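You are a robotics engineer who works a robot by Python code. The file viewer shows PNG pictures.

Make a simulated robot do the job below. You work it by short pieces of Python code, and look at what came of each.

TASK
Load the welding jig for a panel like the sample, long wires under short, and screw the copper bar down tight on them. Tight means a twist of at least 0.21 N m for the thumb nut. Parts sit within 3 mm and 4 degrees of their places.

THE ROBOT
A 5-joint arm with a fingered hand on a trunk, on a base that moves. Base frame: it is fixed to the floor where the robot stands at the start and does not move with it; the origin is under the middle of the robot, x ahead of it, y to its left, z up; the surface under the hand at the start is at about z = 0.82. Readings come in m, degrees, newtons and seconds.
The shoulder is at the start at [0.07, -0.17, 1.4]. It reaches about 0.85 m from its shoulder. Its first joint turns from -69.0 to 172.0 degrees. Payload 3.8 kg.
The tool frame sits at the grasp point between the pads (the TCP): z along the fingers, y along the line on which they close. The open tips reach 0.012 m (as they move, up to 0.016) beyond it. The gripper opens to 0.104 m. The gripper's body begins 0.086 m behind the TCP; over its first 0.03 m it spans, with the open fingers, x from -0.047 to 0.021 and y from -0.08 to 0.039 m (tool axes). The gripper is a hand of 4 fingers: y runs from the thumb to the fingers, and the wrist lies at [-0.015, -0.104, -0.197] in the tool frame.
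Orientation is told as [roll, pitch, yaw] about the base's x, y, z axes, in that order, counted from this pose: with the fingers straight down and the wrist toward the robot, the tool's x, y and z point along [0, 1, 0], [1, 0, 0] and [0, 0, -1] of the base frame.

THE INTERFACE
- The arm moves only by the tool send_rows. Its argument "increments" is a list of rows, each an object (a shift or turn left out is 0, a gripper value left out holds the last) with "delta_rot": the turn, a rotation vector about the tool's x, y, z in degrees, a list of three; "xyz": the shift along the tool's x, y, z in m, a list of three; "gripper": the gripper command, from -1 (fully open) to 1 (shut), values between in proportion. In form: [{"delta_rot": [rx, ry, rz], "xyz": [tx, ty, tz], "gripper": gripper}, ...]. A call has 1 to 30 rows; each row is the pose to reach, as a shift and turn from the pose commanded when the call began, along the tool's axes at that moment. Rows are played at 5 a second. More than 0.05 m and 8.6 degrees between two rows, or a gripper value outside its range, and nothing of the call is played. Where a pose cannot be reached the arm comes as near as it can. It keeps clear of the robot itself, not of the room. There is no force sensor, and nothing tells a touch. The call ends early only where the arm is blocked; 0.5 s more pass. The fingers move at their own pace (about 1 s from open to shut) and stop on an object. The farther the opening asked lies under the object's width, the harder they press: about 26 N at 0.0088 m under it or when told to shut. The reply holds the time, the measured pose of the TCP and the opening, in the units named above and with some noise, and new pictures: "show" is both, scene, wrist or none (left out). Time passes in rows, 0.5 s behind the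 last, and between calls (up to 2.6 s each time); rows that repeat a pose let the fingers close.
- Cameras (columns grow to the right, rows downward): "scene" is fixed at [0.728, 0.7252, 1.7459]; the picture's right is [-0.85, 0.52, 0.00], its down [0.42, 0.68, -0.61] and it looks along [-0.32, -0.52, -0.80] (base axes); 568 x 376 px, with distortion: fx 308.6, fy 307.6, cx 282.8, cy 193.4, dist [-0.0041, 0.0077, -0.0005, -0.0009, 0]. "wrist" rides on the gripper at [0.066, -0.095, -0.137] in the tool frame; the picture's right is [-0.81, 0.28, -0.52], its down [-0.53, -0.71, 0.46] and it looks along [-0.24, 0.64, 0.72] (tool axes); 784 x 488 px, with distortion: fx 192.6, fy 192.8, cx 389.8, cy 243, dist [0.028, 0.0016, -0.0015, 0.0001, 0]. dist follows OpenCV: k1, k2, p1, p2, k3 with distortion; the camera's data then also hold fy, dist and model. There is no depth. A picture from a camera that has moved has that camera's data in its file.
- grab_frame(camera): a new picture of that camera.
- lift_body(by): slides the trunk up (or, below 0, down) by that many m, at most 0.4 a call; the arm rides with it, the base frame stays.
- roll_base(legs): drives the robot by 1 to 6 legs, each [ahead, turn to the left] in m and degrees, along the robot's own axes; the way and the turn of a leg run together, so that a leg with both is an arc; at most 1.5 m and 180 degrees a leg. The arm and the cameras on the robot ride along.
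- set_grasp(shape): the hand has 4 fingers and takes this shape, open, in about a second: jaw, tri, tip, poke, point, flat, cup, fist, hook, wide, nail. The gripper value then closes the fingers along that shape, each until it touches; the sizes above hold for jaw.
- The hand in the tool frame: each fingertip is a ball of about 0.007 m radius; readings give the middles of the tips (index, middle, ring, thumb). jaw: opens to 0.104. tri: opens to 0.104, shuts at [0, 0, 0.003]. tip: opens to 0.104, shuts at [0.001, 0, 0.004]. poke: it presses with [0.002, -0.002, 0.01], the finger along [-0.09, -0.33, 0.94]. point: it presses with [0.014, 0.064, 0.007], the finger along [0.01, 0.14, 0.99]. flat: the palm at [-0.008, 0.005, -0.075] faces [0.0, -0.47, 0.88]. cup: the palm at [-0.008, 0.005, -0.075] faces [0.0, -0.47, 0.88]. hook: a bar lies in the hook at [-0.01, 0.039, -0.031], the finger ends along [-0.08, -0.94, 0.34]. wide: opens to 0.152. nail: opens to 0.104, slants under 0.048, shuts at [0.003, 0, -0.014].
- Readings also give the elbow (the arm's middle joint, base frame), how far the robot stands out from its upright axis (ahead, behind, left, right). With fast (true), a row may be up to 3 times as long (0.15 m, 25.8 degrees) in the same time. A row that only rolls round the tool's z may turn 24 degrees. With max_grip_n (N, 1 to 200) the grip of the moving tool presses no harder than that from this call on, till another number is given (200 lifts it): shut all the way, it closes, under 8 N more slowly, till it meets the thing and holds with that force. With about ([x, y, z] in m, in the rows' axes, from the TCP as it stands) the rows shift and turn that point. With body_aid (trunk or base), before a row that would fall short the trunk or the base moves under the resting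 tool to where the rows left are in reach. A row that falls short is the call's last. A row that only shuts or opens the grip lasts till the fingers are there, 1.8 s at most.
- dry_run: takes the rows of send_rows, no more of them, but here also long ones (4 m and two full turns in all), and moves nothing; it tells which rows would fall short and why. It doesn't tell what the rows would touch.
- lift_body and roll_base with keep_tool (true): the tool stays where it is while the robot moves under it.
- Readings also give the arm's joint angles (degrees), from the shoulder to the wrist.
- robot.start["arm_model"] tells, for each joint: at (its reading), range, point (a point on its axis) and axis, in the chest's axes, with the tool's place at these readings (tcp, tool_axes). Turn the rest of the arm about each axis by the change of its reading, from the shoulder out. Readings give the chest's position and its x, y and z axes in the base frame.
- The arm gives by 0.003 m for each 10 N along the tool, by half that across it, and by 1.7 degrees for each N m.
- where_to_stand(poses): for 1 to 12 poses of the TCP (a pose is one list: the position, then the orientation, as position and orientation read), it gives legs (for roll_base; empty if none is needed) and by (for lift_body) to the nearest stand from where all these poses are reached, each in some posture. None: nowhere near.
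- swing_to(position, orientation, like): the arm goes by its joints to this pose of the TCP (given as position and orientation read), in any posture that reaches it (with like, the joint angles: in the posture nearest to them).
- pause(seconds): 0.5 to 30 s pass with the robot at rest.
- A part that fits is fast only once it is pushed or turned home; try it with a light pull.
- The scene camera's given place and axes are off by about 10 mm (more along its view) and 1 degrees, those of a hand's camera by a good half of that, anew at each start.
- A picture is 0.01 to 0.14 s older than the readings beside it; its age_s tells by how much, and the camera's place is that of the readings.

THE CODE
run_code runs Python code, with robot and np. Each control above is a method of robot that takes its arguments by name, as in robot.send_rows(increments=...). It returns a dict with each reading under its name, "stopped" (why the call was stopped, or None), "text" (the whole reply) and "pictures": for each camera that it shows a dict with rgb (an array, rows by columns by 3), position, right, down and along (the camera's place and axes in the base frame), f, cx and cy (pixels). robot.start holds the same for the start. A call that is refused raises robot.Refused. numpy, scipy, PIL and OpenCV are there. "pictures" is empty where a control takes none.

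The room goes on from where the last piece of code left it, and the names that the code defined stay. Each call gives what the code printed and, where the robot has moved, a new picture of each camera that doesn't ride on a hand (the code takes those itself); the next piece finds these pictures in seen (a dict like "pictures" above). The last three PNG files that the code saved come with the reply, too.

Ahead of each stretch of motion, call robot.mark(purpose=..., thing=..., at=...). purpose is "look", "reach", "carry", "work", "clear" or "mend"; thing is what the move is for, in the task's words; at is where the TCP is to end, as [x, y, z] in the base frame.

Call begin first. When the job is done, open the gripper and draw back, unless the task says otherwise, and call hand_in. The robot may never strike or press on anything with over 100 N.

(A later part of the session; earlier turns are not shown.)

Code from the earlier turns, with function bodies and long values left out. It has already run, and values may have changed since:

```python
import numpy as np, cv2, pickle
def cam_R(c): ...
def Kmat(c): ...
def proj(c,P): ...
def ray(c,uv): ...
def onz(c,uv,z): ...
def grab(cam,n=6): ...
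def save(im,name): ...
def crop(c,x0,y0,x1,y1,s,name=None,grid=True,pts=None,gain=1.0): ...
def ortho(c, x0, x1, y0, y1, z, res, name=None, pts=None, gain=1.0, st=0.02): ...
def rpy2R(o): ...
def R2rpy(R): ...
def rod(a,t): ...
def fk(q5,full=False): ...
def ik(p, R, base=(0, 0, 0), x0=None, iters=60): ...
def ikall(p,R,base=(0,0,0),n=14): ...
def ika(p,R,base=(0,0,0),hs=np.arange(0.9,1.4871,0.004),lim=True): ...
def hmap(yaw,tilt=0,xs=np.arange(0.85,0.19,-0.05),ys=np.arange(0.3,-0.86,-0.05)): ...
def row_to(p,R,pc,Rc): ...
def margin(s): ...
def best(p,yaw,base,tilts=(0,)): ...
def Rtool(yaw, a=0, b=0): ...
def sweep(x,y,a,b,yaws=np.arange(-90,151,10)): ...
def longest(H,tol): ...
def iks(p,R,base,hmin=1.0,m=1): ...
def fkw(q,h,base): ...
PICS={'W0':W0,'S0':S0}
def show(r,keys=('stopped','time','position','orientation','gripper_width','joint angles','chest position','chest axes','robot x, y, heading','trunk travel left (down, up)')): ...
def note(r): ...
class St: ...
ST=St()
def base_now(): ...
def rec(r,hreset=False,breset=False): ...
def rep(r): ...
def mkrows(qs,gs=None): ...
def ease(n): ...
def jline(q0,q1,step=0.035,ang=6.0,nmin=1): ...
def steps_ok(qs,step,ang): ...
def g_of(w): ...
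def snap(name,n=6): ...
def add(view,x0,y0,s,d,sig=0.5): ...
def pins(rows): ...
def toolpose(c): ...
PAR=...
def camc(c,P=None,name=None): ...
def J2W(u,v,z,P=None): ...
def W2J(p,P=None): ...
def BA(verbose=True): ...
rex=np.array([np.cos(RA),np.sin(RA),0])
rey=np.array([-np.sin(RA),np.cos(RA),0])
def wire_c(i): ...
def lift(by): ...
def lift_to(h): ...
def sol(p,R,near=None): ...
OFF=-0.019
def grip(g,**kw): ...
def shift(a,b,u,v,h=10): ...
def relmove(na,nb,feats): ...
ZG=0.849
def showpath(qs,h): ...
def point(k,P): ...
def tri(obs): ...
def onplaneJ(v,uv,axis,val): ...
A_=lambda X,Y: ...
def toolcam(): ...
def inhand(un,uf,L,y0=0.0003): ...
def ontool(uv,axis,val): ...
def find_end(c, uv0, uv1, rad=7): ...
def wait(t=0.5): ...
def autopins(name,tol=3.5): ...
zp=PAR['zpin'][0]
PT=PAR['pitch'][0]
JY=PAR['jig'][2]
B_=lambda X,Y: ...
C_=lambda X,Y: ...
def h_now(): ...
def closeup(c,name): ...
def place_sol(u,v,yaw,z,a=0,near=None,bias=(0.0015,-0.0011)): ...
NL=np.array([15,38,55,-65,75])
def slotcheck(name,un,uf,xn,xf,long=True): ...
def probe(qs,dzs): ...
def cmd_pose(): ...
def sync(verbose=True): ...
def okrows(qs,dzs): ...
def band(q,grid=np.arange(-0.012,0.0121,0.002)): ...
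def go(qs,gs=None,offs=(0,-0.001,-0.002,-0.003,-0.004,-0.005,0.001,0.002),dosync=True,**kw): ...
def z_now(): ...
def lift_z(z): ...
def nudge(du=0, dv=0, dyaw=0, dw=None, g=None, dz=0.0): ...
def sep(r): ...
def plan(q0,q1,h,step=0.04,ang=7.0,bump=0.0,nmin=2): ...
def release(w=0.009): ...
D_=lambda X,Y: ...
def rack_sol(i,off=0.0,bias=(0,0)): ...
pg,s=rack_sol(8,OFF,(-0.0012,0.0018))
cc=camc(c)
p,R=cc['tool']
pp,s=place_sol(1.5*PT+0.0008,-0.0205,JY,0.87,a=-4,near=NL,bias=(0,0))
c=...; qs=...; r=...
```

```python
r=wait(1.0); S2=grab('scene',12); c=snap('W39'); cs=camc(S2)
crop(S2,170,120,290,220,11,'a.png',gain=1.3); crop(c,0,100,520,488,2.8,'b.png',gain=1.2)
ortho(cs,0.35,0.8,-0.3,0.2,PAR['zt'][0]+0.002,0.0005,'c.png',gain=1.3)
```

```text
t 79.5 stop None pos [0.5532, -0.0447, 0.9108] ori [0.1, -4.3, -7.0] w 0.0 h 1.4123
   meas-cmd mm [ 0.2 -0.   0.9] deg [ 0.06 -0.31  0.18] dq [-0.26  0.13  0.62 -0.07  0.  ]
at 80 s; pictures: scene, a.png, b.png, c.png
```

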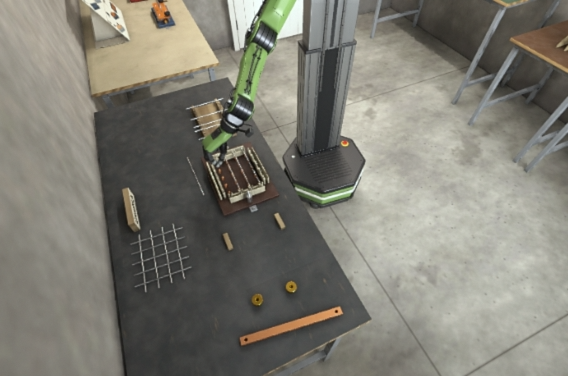

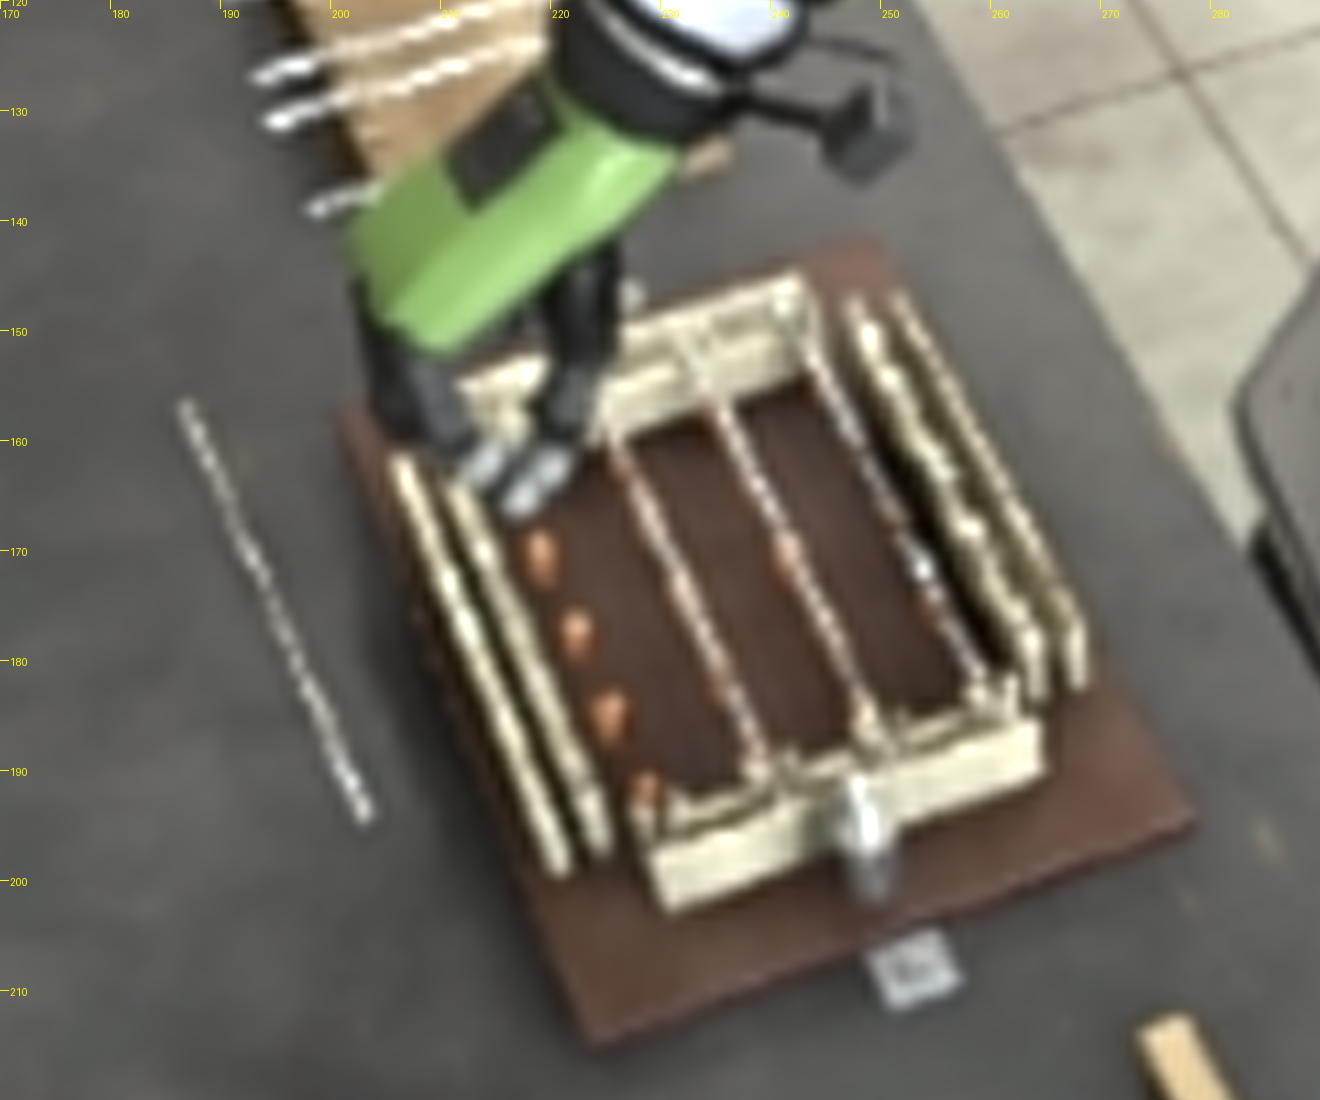

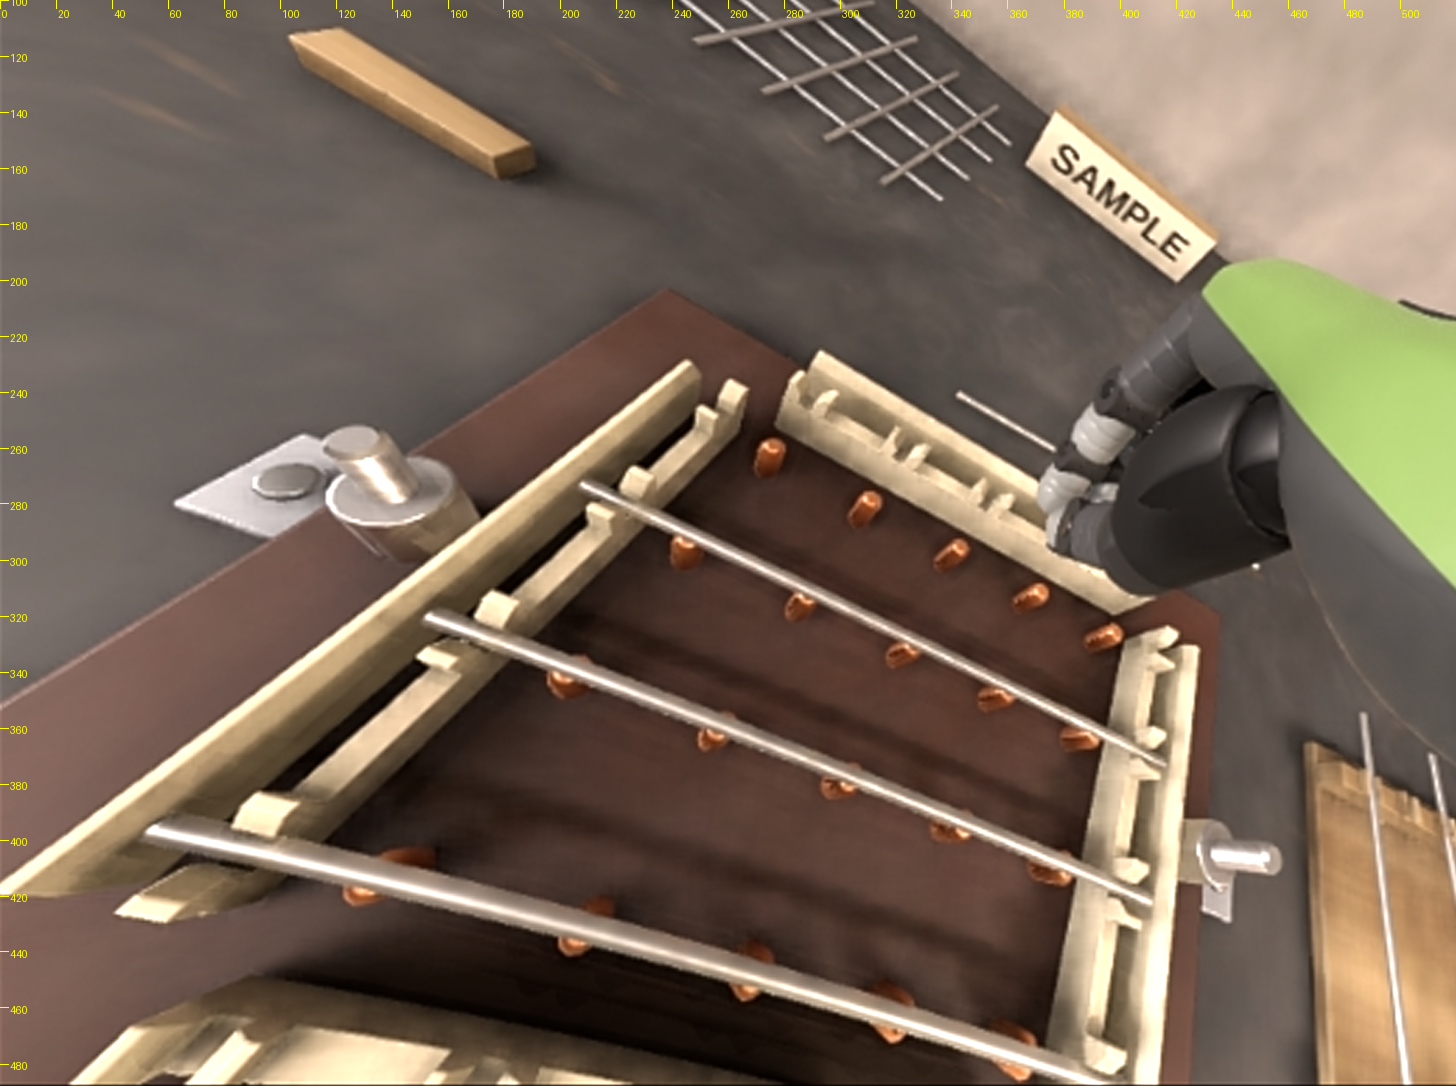

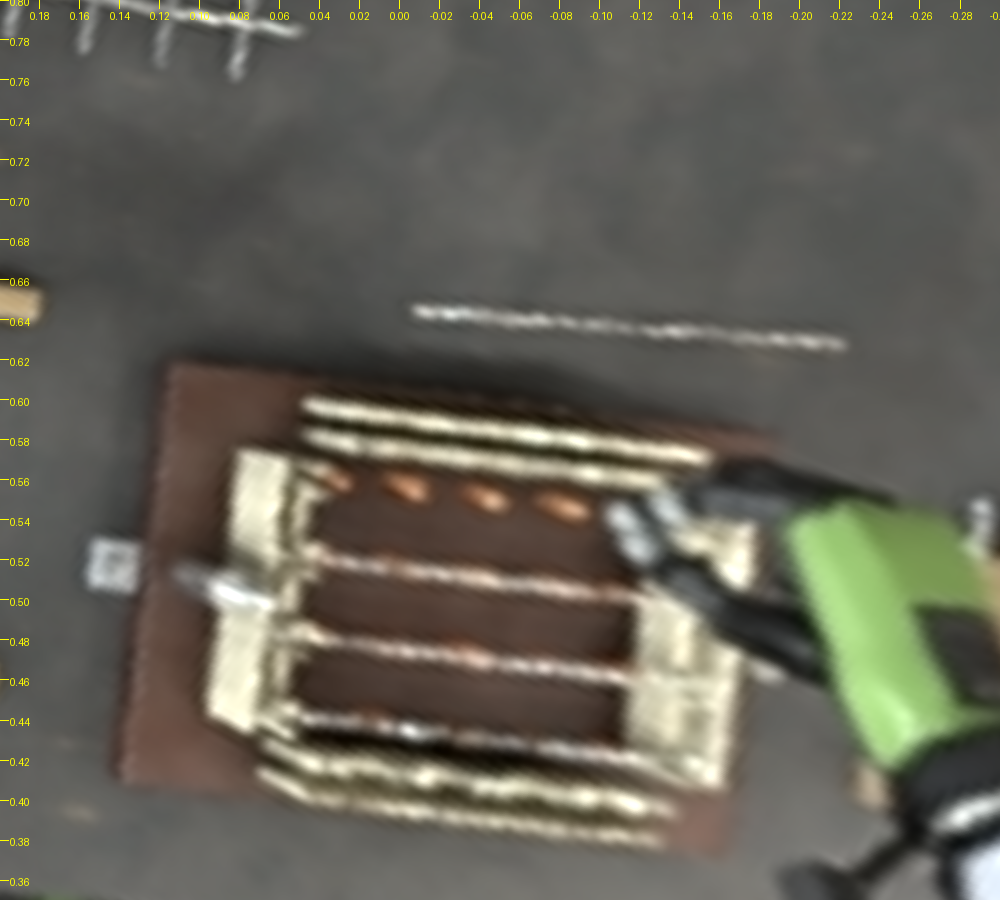

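```python
zt=PAR['zt'][0]
cw=camc(PICS['W39']); e1=onz(cw,(230+558/5,180+302/5),zt+0.002)[0]; e2=onz(cw,(230+1094/5,180+611/5),zt+0.002)[0]
print(e1,e2,np.linalg.norm(e1-e2),np.degrees(np.arctan2(*(e1-e2)[1::-1])))
print(onz(cs,[(170+182/11,120+400/11),(170+368/11,120+826/11)],zt+0.002))
DW=(e1+e2)/2; DY=np.degrees(np.arctan2(*(e1-e2)[1::-1]))-90
def bestsol(p,R,base,hs=np.arange(1.08,1.4871,0.004)):
    S=[s for s in ika(p,R,base,hs=hs) if margin(s)>4]
    return max(S,key=lambda s:s[5]) if S else None
T=[('drop',DW,Rtool(DY)),('far',J2W(1.5*PT,0,0.87),Rtool(JY)),('r1',wire_c(1),Rtool(83)),('r9',wire_c(9),Rtool(83)),('s-2',J2W(0,-2*PT,0.86),Rtool(83)),('s2',J2W(0,2*PT,0.86),Rtool(83))]
for th in (55,60,65,70,76.8,83):
    for bx in np.arange(-0.18,0.01,0.03):
        for by in np.arange(-0.4,-0.09,0.03):
            S=[]
            for n_,p,R in T:
                s_=bestsol(p,R,(bx,by,th))
                if s_ is None or s_[2]<30: break
                S.append(s_)
            if len(S)==len(T) and S[0][5]<1.46 and S[1][5]<1.47: print(th,round(bx,2),round(by,2),[(round(s_[5],2).item(),round(s_[2])) for s_ in S])
```

```text
[ 0.6448 -0.0049  0.8248] [ 0.628  -0.2181  0.8248] 0.21386590390038646 85.49087728850748
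[[ 0.6279 -0.2234  0.8248]
 [ 0.6454 -0.0049  0.8248]]
65 -0.09 -0.28 [(1.4, 40), (1.27, 90), (1.36, 87), (1.4, 58), (1.26, 98), (1.1, 90)]
65 -0.09 -0.25 [(1.43, 31), (1.33, 85), (1.37, 83), (1.4, 52), (1.28, 96), (1.14, 93)]
65 -0.06 -0.28 [(1.4, 54), (1.23, 99), (1.37, 92), (1.42, 62), (1.27, 104), (1.12, 97)]
70 -0.09 -0.34 [(1.38, 39), (1.22, 87), (1.36, 89), (1.42, 62), (1.25, 96), (1.09, 83)]
70 -0.09 -0.31 [(1.41, 32), (1.31, 82), (1.37, 85), (1.42, 56), (1.27, 95), (1.13, 87)]
70 -0.06 -0.34 [(1.38, 52), (1.18, 97), (1.37, 94), (1.44, 65), (1.26, 102), (1.11, 90)]
70 -0.06 -0.31 [(1.41, 47), (1.28, 92), (1.38, 90), (1.43, 60), (1.28, 101), (1.14, 93)]
70 -0.06 -0.28 [(1.44, 41), (1.34, 88), (1.4, 86), (1.43, 55), (1.3, 100), (1.17, 96)]
70 -0.03 -0.31 [(1.4, 60), (1.25, 101), (1.39, 94), (1.45, 63), (1.28, 107), (1.15, 100)]
70 -0.03 -0.28 [(1.43, 57), (1.31, 98), (1.4, 90), (1.44, 58), (1.31, 106), (1.18, 102)]
70 -0.03 -0.25 [(1.45, 52), (1.36, 95), (1.42, 85), (1.44, 52), (1.33, 103), (1.21, 104)]
70 0.0 -0.28 [(1.41, 69), (1.28, 108), (1.41, 94), (1.45, 61), (1.31, 111), (1.18, 108)]
76.8 -0.09 -0.4 [(1.37, 31), (1.24, 77), (1.36, 87), (1.44, 61), (1.25, 92), (1.1, 75)]
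76.8 -0.06 -0.4 [(1.38, 43), (1.21, 87), (1.37, 92), (1.46, 64), (1.26, 98), (1.12, 82)]
76.8 -0.06 -0.37 [(1.41, 38), (1.3, 82), (1.39, 89), (1.46, 59), (1.28, 98), (1.15, 86)]
76.8 -0.06 -0.34 [(1.44, 33), (1.35, 78), (1.41, 85), (1.46, 54), (1.31, 97), (1.18, 89)]
76.8 -0.03 -0.37 [(1.41, 52), (1.27, 91), (1.4, 93), (1.47, 62), (1.28, 104), (1.16, 93)]
76.8 -0.03 -0.34 [(1.43, 48), (1.33, 88), (1.41, 89), (1.47, 57), (1.31, 103), (1.19, 95)]
76.8 -0.03 -0.31 [(1.45, 45), (1.37, 86), (1.43, 85), (1.47, 52), (1.33, 101), (1.21, 98)]
76.8 0.0 -0.37 [(1.4, 65), (1.23, 101), (1.4, 98), (1.48, 66), (1.28, 110), (1.17, 98)]
76.8 0.0 -0.34 [(1.42, 62), (1.3, 98), (1.42, 94), (1.48, 60), (1.31, 109), (1.19, 101)]
76.8 0.0 -0.31 [(1.44, 60), (1.34, 96), (1.44, 89), (1.48, 54), (1.33, 107), (1.21, 104)]
76.8 0.0 -0.28 [(1.46, 58), (1.38, 94), (1.45, 84), (1.47, 49), (1.35, 104), (1.24, 105)]
at 80 s; pictures: none, as the robot has not moved
```

```python
B=base_now()
for a in (0,-3,-5,-8,-12): print(a,np.round(iks(DW,Rtool(DY,a),B),2))
def legs_end(B,legs):
    x,y,t=B
    for d,a in legs:
        if abs(a)<1e-6: ch=d
        else: ch=d*np.sin(np.radians(a/2))/np.radians(a/2)
        x+=ch*np.cos(np.radians(t+a/2)); y+=ch*np.sin(np.radians(t+a/2)); t+=a
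    return (x,y,t)
for t1 in (-20,-30,-40,-50):
    for d in (0.08,0.12,0.16,0.2):
        for t2 in (0,10,20,30,40):
            b=legs_end(B,[(0,t1),(d,0),(0,t2)]); S=[bestsol(p,R,b) for n_,p,R in T]
            if S[0] is not None and S[1] is not None and S[0][2]>30: print(t1,d,t2,np.round(b,2),[None if s_ is None else (round(s_[5],2).item(),round(s_[2])) for s_ in S])
```

```text
0 []
-3 []
-5 []
-8 [[ 32.24  46.86  16.01 -32.71  60.8    1.32]]
-12 [[ 19.54  48.66  35.89 -42.34  69.64   1.3 ]]
-20 0.12 0 [-0.12 -0.23 56.82] [(1.39, 34), (1.22, 92), (1.33, 84), (1.36, 55), (1.23, 95), None]
-20 0.16 0 [-0.1  -0.19 56.82] [(1.43, 32), (1.3, 92), (1.35, 83), None, (1.26, 97), (1.1, 95)]
-20 0.2 0 [-0.07 -0.16 56.82] [(1.46, 31), (1.34, 93), (1.37, 82), None, (1.3, 99), (1.16, 102)]
-30 0.16 10 [-0.07 -0.21 56.82] [(1.41, 50), (1.23, 102), (1.35, 89), None, (1.26, 103), (1.08, 99)]
-30 0.2 10 [-0.05 -0.18 56.82] [(1.43, 56), (1.28, 106), (1.37, 89), None, (1.29, 106), (1.14, 107)]
-30 0.2 20 [-0.05 -0.18 66.82] [(1.48, 33), (1.41, 89), (1.42, 77), None, (1.35, 97), (1.24, 103)]
-40 0.16 30 [-0.06 -0.23 66.82] [(1.45, 41), (1.36, 91), (1.4, 83), (1.41, 51), (1.32, 100), (1.19, 100)]
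-40 0.2 30 [-0.02 -0.21 66.82] [(1.45, 55), (1.36, 99), (1.42, 84), None, (1.34, 104), (1.22, 108)]
-50 0.12 40 [-0.08 -0.27 66.82] [(1.42, 40), (1.31, 89), (1.38, 86), (1.41, 56), (1.28, 99), (1.14, 94)]
-50 0.16 40 [-0.04 -0.26 66.82] [(1.43, 55), (1.31, 98), (1.4, 89), None, (1.3, 105), (1.17, 102)]
-50 0.2 40 [-0.01 -0.24 66.82] [(1.42, 68), (1.3, 108), (1.41, 91), None, (1.32, 110), (1.19, 110)]
at 80 s; pictures: none, as the robot has not moved
```

```python
b=legs_end(B,[(0,-45),(0.15,0),(0,34.5)]); print(b,[None if s_ is None else np.round(s_,2) for s_ in [bestsol(p,R,b) for n_,p,R in T]])
robot.mark(purpose='mend',thing='dropped long wire',at=DW.tolist())
r=rec(robot.set_grasp(shape='nail')); print(r['fingertips'],r['gripper_width'])
r=robot.roll_base(legs=[[0,-45],[0.15,0],[0,34.5]]); rec(r,breset=True); show(r)
c=snap('W40'); crop(c,0,0,784,488,2,'a.png')
```

```text
(np.float64(-0.056054292457803884), np.float64(-0.24919167933983438), np.float64(66.32137763498046)) [array([  9.63,  34.72,  46.29, -42.78,  68.9 ,   1.44]), array([  5.26,  35.43,  93.48, -87.91,  73.59,   1.33]), array([-58.27,  67.84,  86.42,  14.32,  54.03,   1.39]), array([-61.82,  52.8 ,  54.6 ,  47.92,  38.69,   1.42]), array([-53.72,  92.62, 101.65,  -1.69,  79.21,   1.3 ]), array([-47.5 , 123.54,  99.66,   2.3 , 110.67,   1.17])]
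[[0.0013, 0.0569, 0.0029], [-0.0084, -0.0051, -0.0445], [-0.0253, -0.0073, -0.0561], [-0.0003, -0.0564, 0.0034]] 0.093
{'stopped': None, 'time': 85.8, 'position': [0.7179, -0.088, 0.9096], 'orientation': [-0.1, -4.1, -16.4], 'gripper_width': 0.1002, 'joint angles': [19.8, 41.8, 0.0, 48.0, 0.0, -58.9, 72.1], 'chest position': [-0.056, -0.2462, 1.4114], 'chest axes': [[0.385, 0.9229, 0.0002], [-0.9229, 0.385, 0.0004], [0.0003, -0.0003, 1.0]], 'robot x, y, heading': [-0.0538, -0.2455, 67.3], 'trunk travel left (down, up)': [-0.864, 0.076]}
at 86 s; pictures: scene, a.png
```

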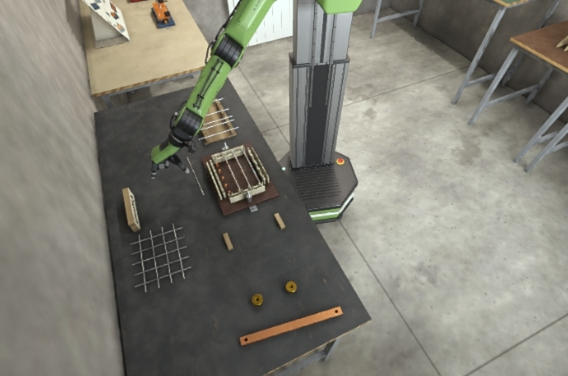

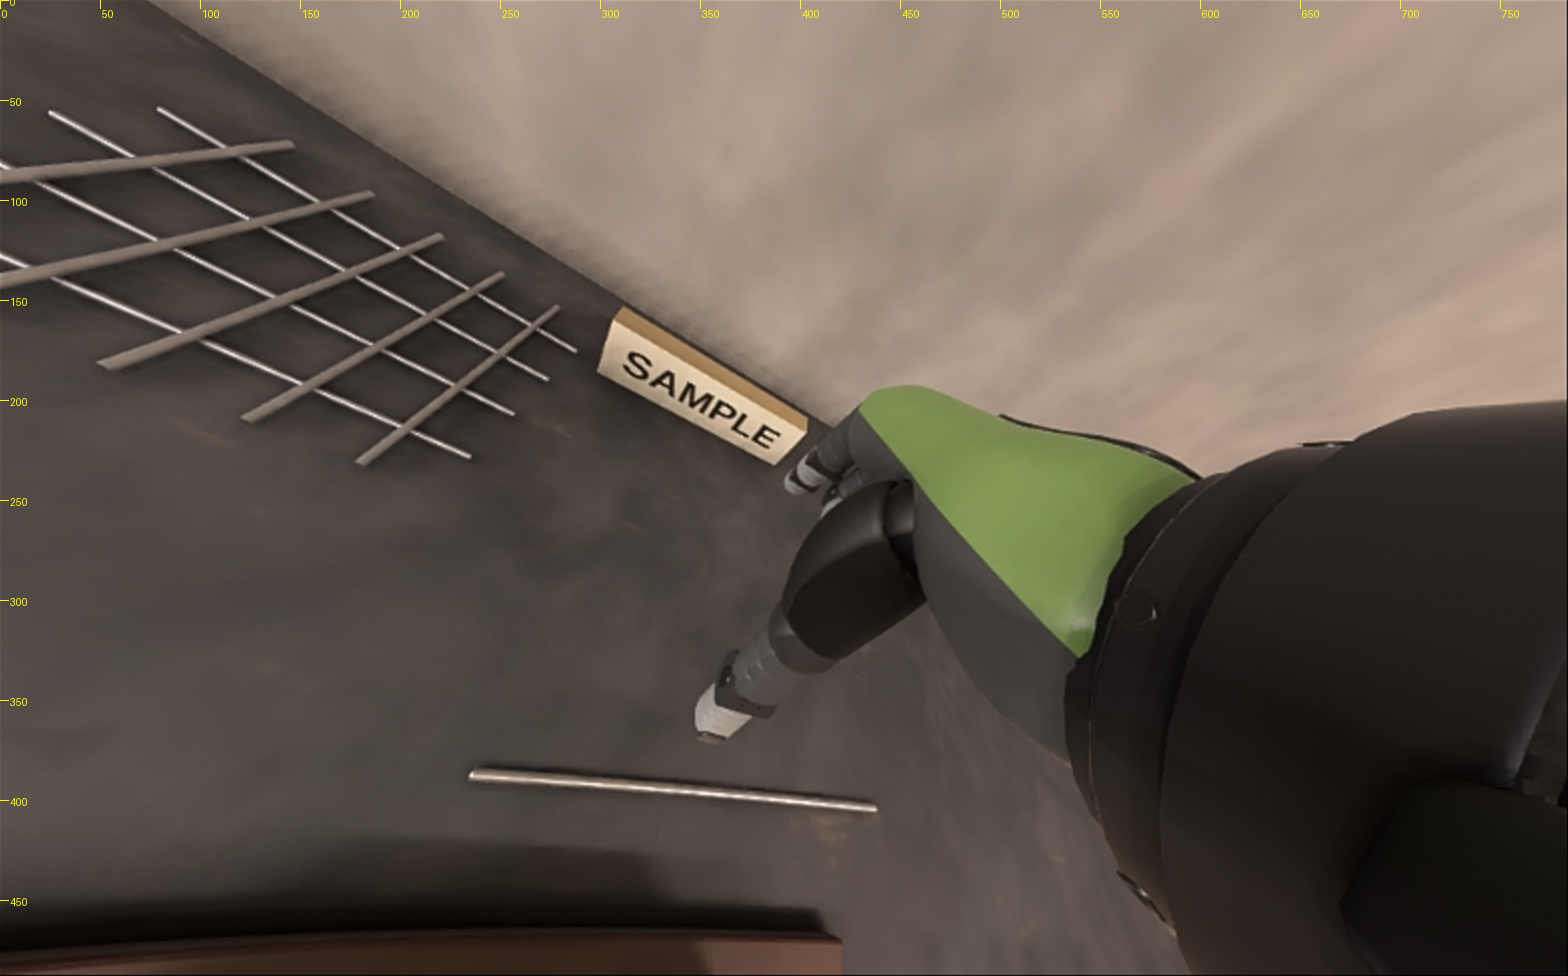

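```python
c=PICS['W40']; crop(c,225,370,285,405,12,'a.png',gain=1.3); crop(c,400,385,450,420,12,'b.png',gain=1.3)
E1=tri([('W39',(230+558/5,180+302/5)),('W40',(235,386.5))]); E2=tri([('W39',(230+1094/5,180+611/5)),('W40',(438.5,404))])
print(E1,E2,np.linalg.norm(E1-E2))
cw=camc(c)
for z in (0.820,0.822,0.824,0.826):
    e=onz(cw,[(235,386.5),(438.5,404)],z); print(z,e,np.linalg.norm(e[0]-e[1]))
```

```text
[ 0.645  -0.0046  0.8246] [ 0.6281 -0.2182  0.8247] 0.2142927901573893
0.82 [[ 0.6451 -0.0043  0.82  ]
 [ 0.6278 -0.2226  0.82  ]] 0.21902489296210295
0.822 [[ 0.6451 -0.0043  0.822 ]
 [ 0.6279 -0.2207  0.822 ]] 0.21712903530061223
0.824 [[ 0.6451 -0.0043  0.824 ]
 [ 0.628  -0.2188  0.824 ]] 0.2152331776391215
0.826 [[ 0.6451 -0.0043  0.826 ]
 [ 0.6282 -0.2169  0.826 ]] 0.21333731997763072
at 86 s; pictures: a.png, b.png
```

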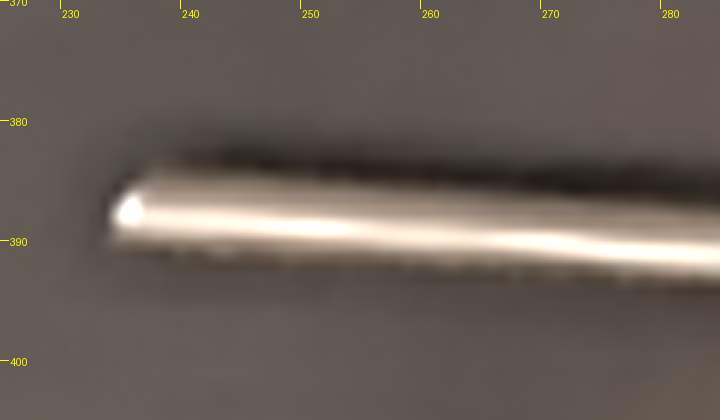

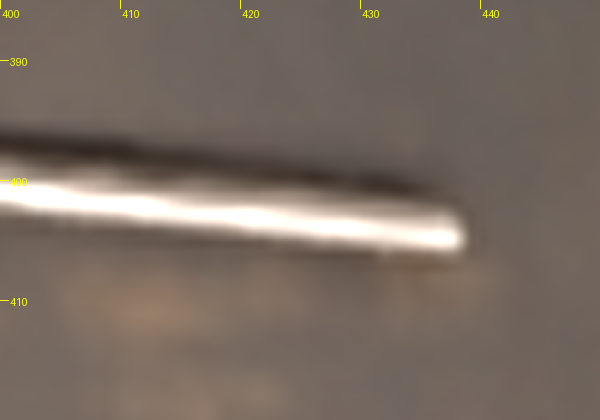

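```python
DW=np.array([0.6366,-0.1106,0.8246]); DY=-4.5; Rd=Rtool(DY)
pg=DW-Rd[:,0]*0.002; pg[2]=0.815; s=sol(pg,Rd,NL); print(s)
robot.mark(purpose='mend',thing='dropped long wire',at=pg.tolist())
H=s[5]+0.04; r=lift_to(H)
qs=plan(ST.q,s[:5],H); showpath(qs,H); n=len(qs)
r=go(qs,[min(g_of(0.014),-1+(k+1)*0.45) for k in range(n)]); print(r['fingertips'])
c=snap('W41'); cc=camc(c); p,R=cc['tool']
crop(cc,230,180,470,380,5,'a.png',pts=proj(cc,np.r_[p+np.array(r['fingertips'])@R.T,[DW,E1,E2]]),gain=1.3)
```

```text
[  8.9165  34.9491  43.6101 -40.1033  70.1406   1.4382]
t 87.1 stop None pos [0.7185, -0.0876, 0.9762] ori [0.0, -4.1, -16.4] w 0.1002 h 1.4774
   meas-cmd mm [1.1 0.2 0.5] deg [-0.03 -0.1   0.25] dq [-0.06  0.03  0.32 -0.07 -0.2 ]
[ 18.5  40.5  47.  -56.   71.9] [ 0.7063 -0.087   0.9564] [  0.   -3.4 -14.6] wire slope 0.0
[ 15.9  39.   46.1 -51.5  71.5] [ 0.6899 -0.0911  0.9277] [ -0.   -2.7 -11.6] wire slope -0.0
[ 13.1  37.3  45.1 -46.7  70.9] [ 0.6699 -0.098   0.8975] [-0.  -1.7 -8.6] wire slope -0.0
[ 10.6  35.9  44.2 -42.7  70.5] [ 0.6505 -0.1062  0.8717] [-0.  -0.7 -6.1] wire slope -0.0
[  8.9  34.9  43.6 -40.1  70.1] [ 0.6367 -0.1128  0.855 ] [ 0.   0.  -4.5] wire slope 0.0
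   dz 0
t 88.7 stop None pos [0.6365, -0.1159, 0.8544] ori [0.0, 0.0, -4.3] w 0.0245 h 1.4774
   meas-cmd mm [-0.3 -3.1 -0.5] deg [-0.   -0.    0.22] dq [-0.02  0.05 -0.31  0.4  -0.04]
[[0.0028, 0.016, -0.0131], [-0.0082, -0.0034, -0.0469], [-0.0251, -0.007, -0.0542], [0.0024, -0.0194, -0.0152]]
at 89 s; pictures: scene, a.png
```

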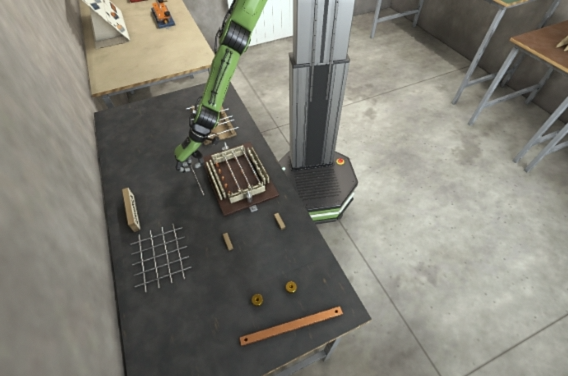

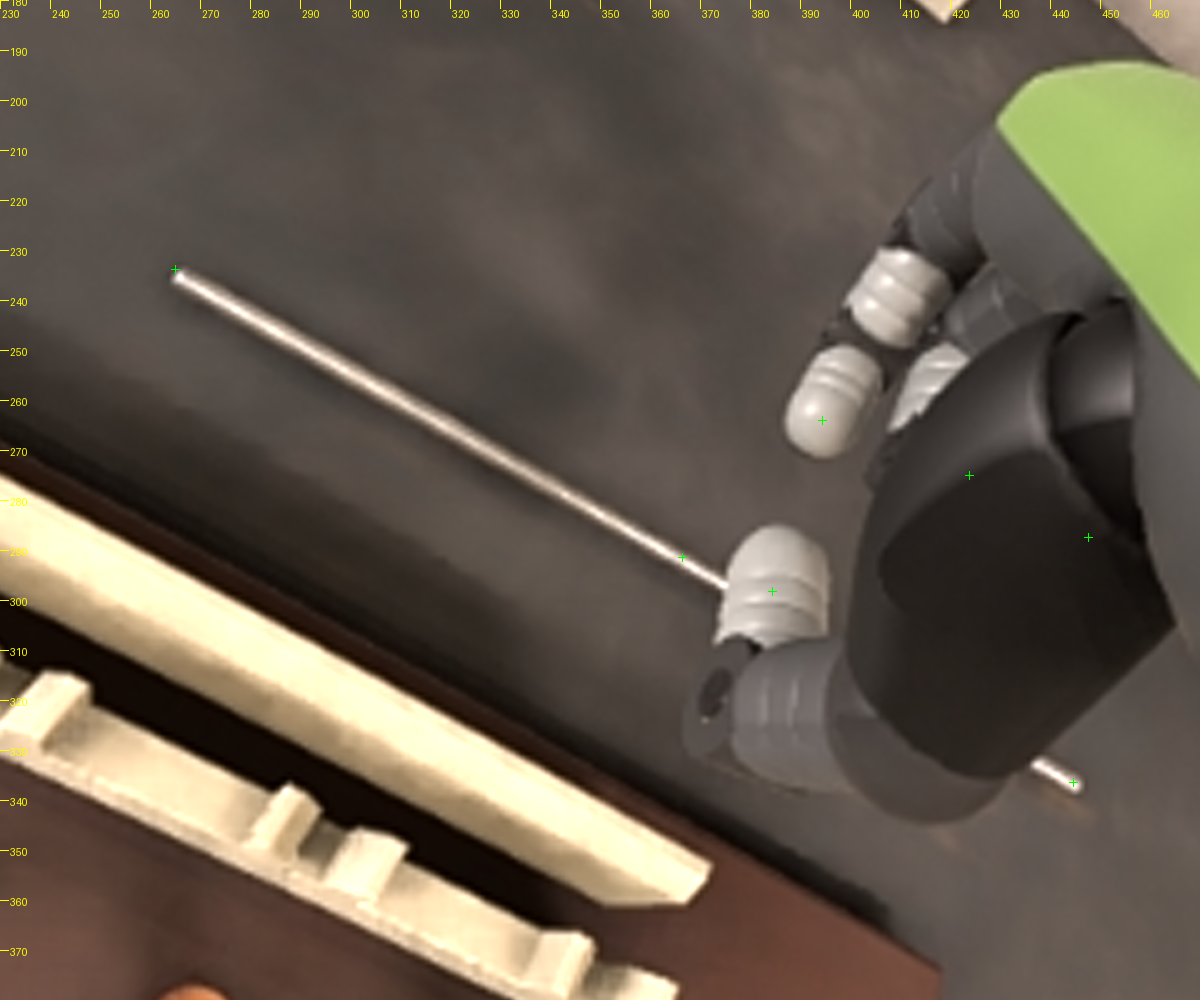

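```python
r=wait(); print(r['fingertips'])
c=snap('W42'); cc=camc(c); p,R=cc['tool']
print([ontool((373,318),0,x) for x in (0.009,0.011,0.013)])
print('stop corner in tool',R.T@(J2W(0.0933,-0.0839,0.8664)-p), 'plate edge',R.T@(J2W(0.1043,-0.075,0.833)-p))
for uv in [(265.3,234.8),(445.3,336.8)]: print(R.T@(onz(cc,uv,0.8246)[0]-p))
crop(cc,230,180,470,380,5,'a.png',pts=proj(cc,np.r_[p+np.array(r['fingertips'])@R.T,[DW,E1,E2]]),gain=1.3)
S3=grab('scene',12); crop(S3,165,135,225,190,18,'b.png',gain=1.3)
```

```text
t 89.4 stop None pos [0.6365, -0.1157, 0.8544] ori [0.0, 0.0, -4.4] w 0.017 h 1.4774
   meas-cmd mm [-0.3 -2.9 -0.4] deg [-0.   -0.    0.13] dq [ 0.08  0.05 -0.31  0.3  -0.14]
[[0.0032, 0.0142, -0.0142], [-0.0084, -0.0035, -0.0481], [-0.0251, -0.007, -0.0542], [0.0021, -0.0171, -0.0158]]
[array([ 0.009 , -0.0398, -0.0219]), array([ 0.011 , -0.0416, -0.0269]), array([ 0.013 , -0.0434, -0.0318])]
stop corner in tool [-0.0015 -0.0569 -0.0125] plate edge [ 0.0069 -0.0455  0.0209]
[ 0.1102 -0.0009  0.0293]
[-0.1044 -0.001   0.0293]
at 89 s; pictures: scene, a.png, b.png
```

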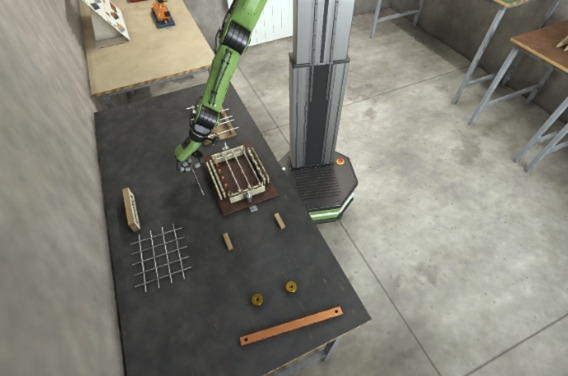

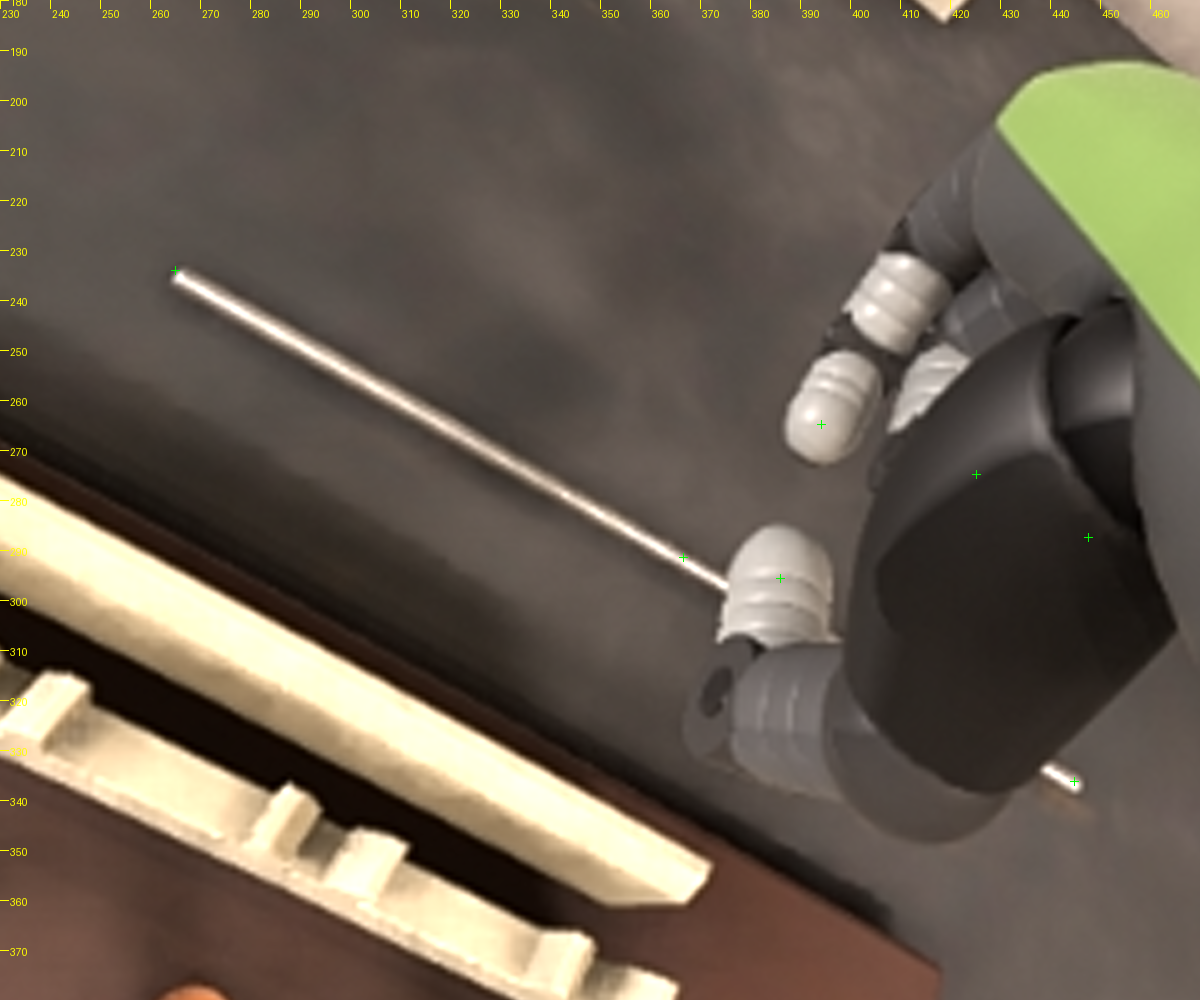

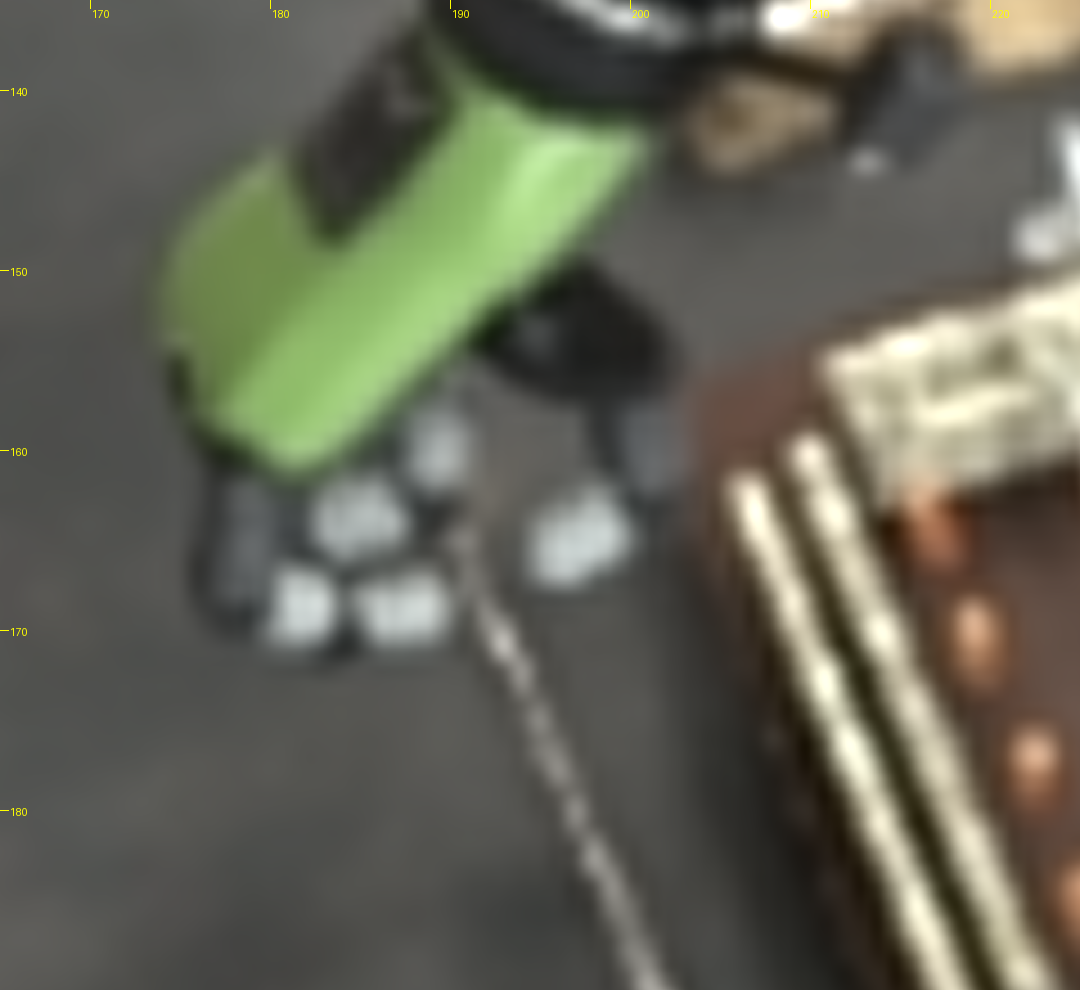

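```python
r=nudge(dw=Rd[:,1]*0.003+Rd[:,0]*0.0008)
r=lift_z(0.817); print(r['fingertips']); c=snap('W43'); cc=camc(c); p,R=cc['tool']
crop(cc,230,180,470,380,5,'a.png',pts=proj(cc,np.r_[p+np.array(r['fingertips'])@R.T,[DW,E1,E2]]),gain=1.3)
```

```text
t 90.1 stop None pos [0.6406, -0.1138, 0.8534] ori [0.0, 0.0, -4.3] w 0.0156 h 1.4774
   meas-cmd mm [ 0.7 -1.5 -0.9] deg [0.   0.   0.23] dq [ 0.17 -0.02 -0.54  0.36 -0.16]
   z change mm -0.4
t 91.2 stop None pos [0.6399, -0.1136, 0.8171] ori [0.0, 0.0, -4.3] w 0.0156 h 1.4415
   meas-cmd mm [-0.  -1.3 -0.6] deg [0.   0.   0.23] dq [-0.03 -0.02 -0.14  0.16 -0.06]
[[0.0028, 0.015, -0.0139], [-0.0096, -0.0043, -0.0466], [-0.0251, -0.007, -0.0542], [0.0017, -0.0155, -0.0148]]
at 91 s; pictures: scene, a.png
```

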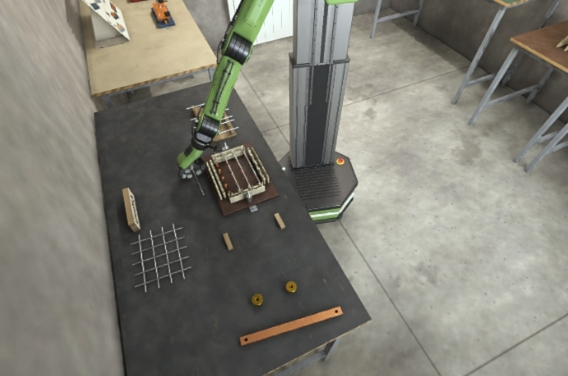

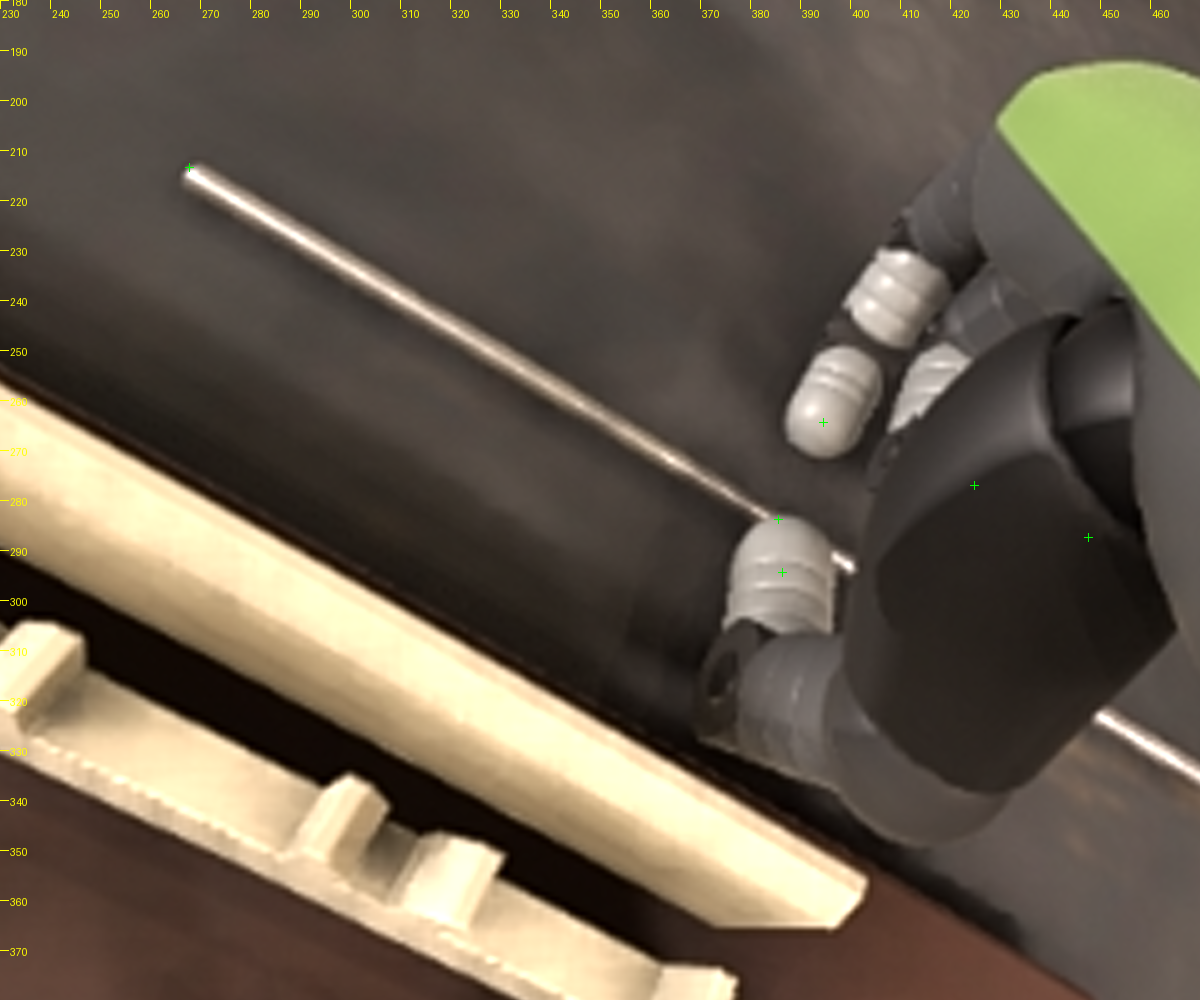

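```python
def tipshift(a,b):
    A_=PICS[a]['rgb'].mean(2); B_=PICS[b]['rgb'].mean(2)
    return [shift(A_,B_,u,v,h) for u,v,h in [(395,264,9),(386,294,11),(272,217,10),(400,360,10)]]
r=lift(-0.003); print(r['fingertips']); snap('W44'); print(tipshift('W43','W44'))
crop(PICS['W44'],350,220,440,340,10,'a.png',gain=1.5)
```

```text
t 91.9 stop None pos [0.6396, -0.1142, 0.8143] ori [0.0, 0.0, -4.4] w 0.0156 h 1.4388
   meas-cmd mm [-0.5 -1.7 -0.5] deg [0.   0.   0.13] dq [ 0.07 -0.02 -0.24  0.26 -0.06]
[[0.0028, 0.015, -0.0139], [-0.0096, -0.0043, -0.0466], [-0.0251, -0.007, -0.0542], [0.0017, -0.0155, -0.0148]]
[array([ 0.04, -0.01,  1.  ]), array([ 0.11, -0.09,  0.96]), array([-0.49, -2.07,  0.99]), array([3.41, 1.46, 0.99])]
at 92 s; pictures: scene, a.png
```

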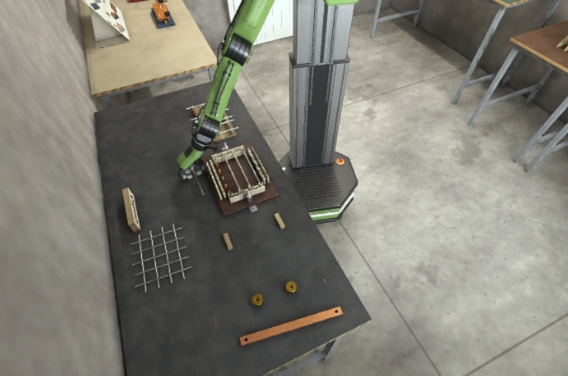

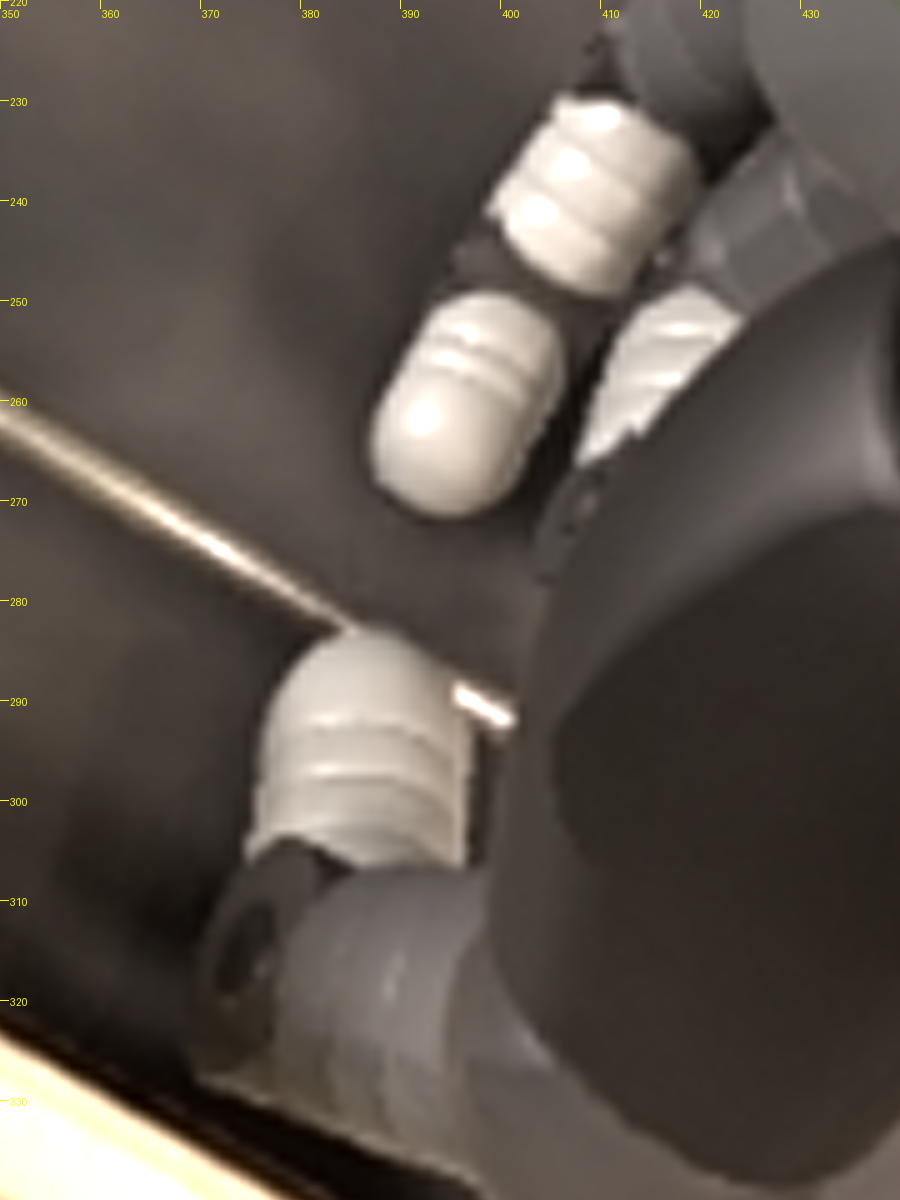

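```python
r=lift(-0.003); print(r['fingertips']); snap('W45'); print(tipshift('W44','W45'))
crop(PICS['W45'],350,220,440,340,10,'a.png',gain=1.5)
```

```text
t 92.7 stop None pos [0.6404, -0.1141, 0.813] ori [0.1, -0.1, -4.3] w 0.0155 h 1.4363
   meas-cmd mm [ 0.4 -1.6  1.1] deg [ 0.09 -0.11  0.23] dq [ 0.17 -0.02 -0.44  0.46 -0.16]
[[0.003, 0.0136, -0.0142], [-0.0096, -0.0043, -0.0466], [-0.0251, -0.007, -0.0542], [0.0017, -0.0155, -0.0148]]
[array([0.22, 0.49, 1.  ]), array([ 0.26, -0.22,  0.99]), array([ 0.53, -0.6 ,  0.99]), array([2.52, 0.71, 1.  ])]
at 93 s; pictures: scene, a.png
```

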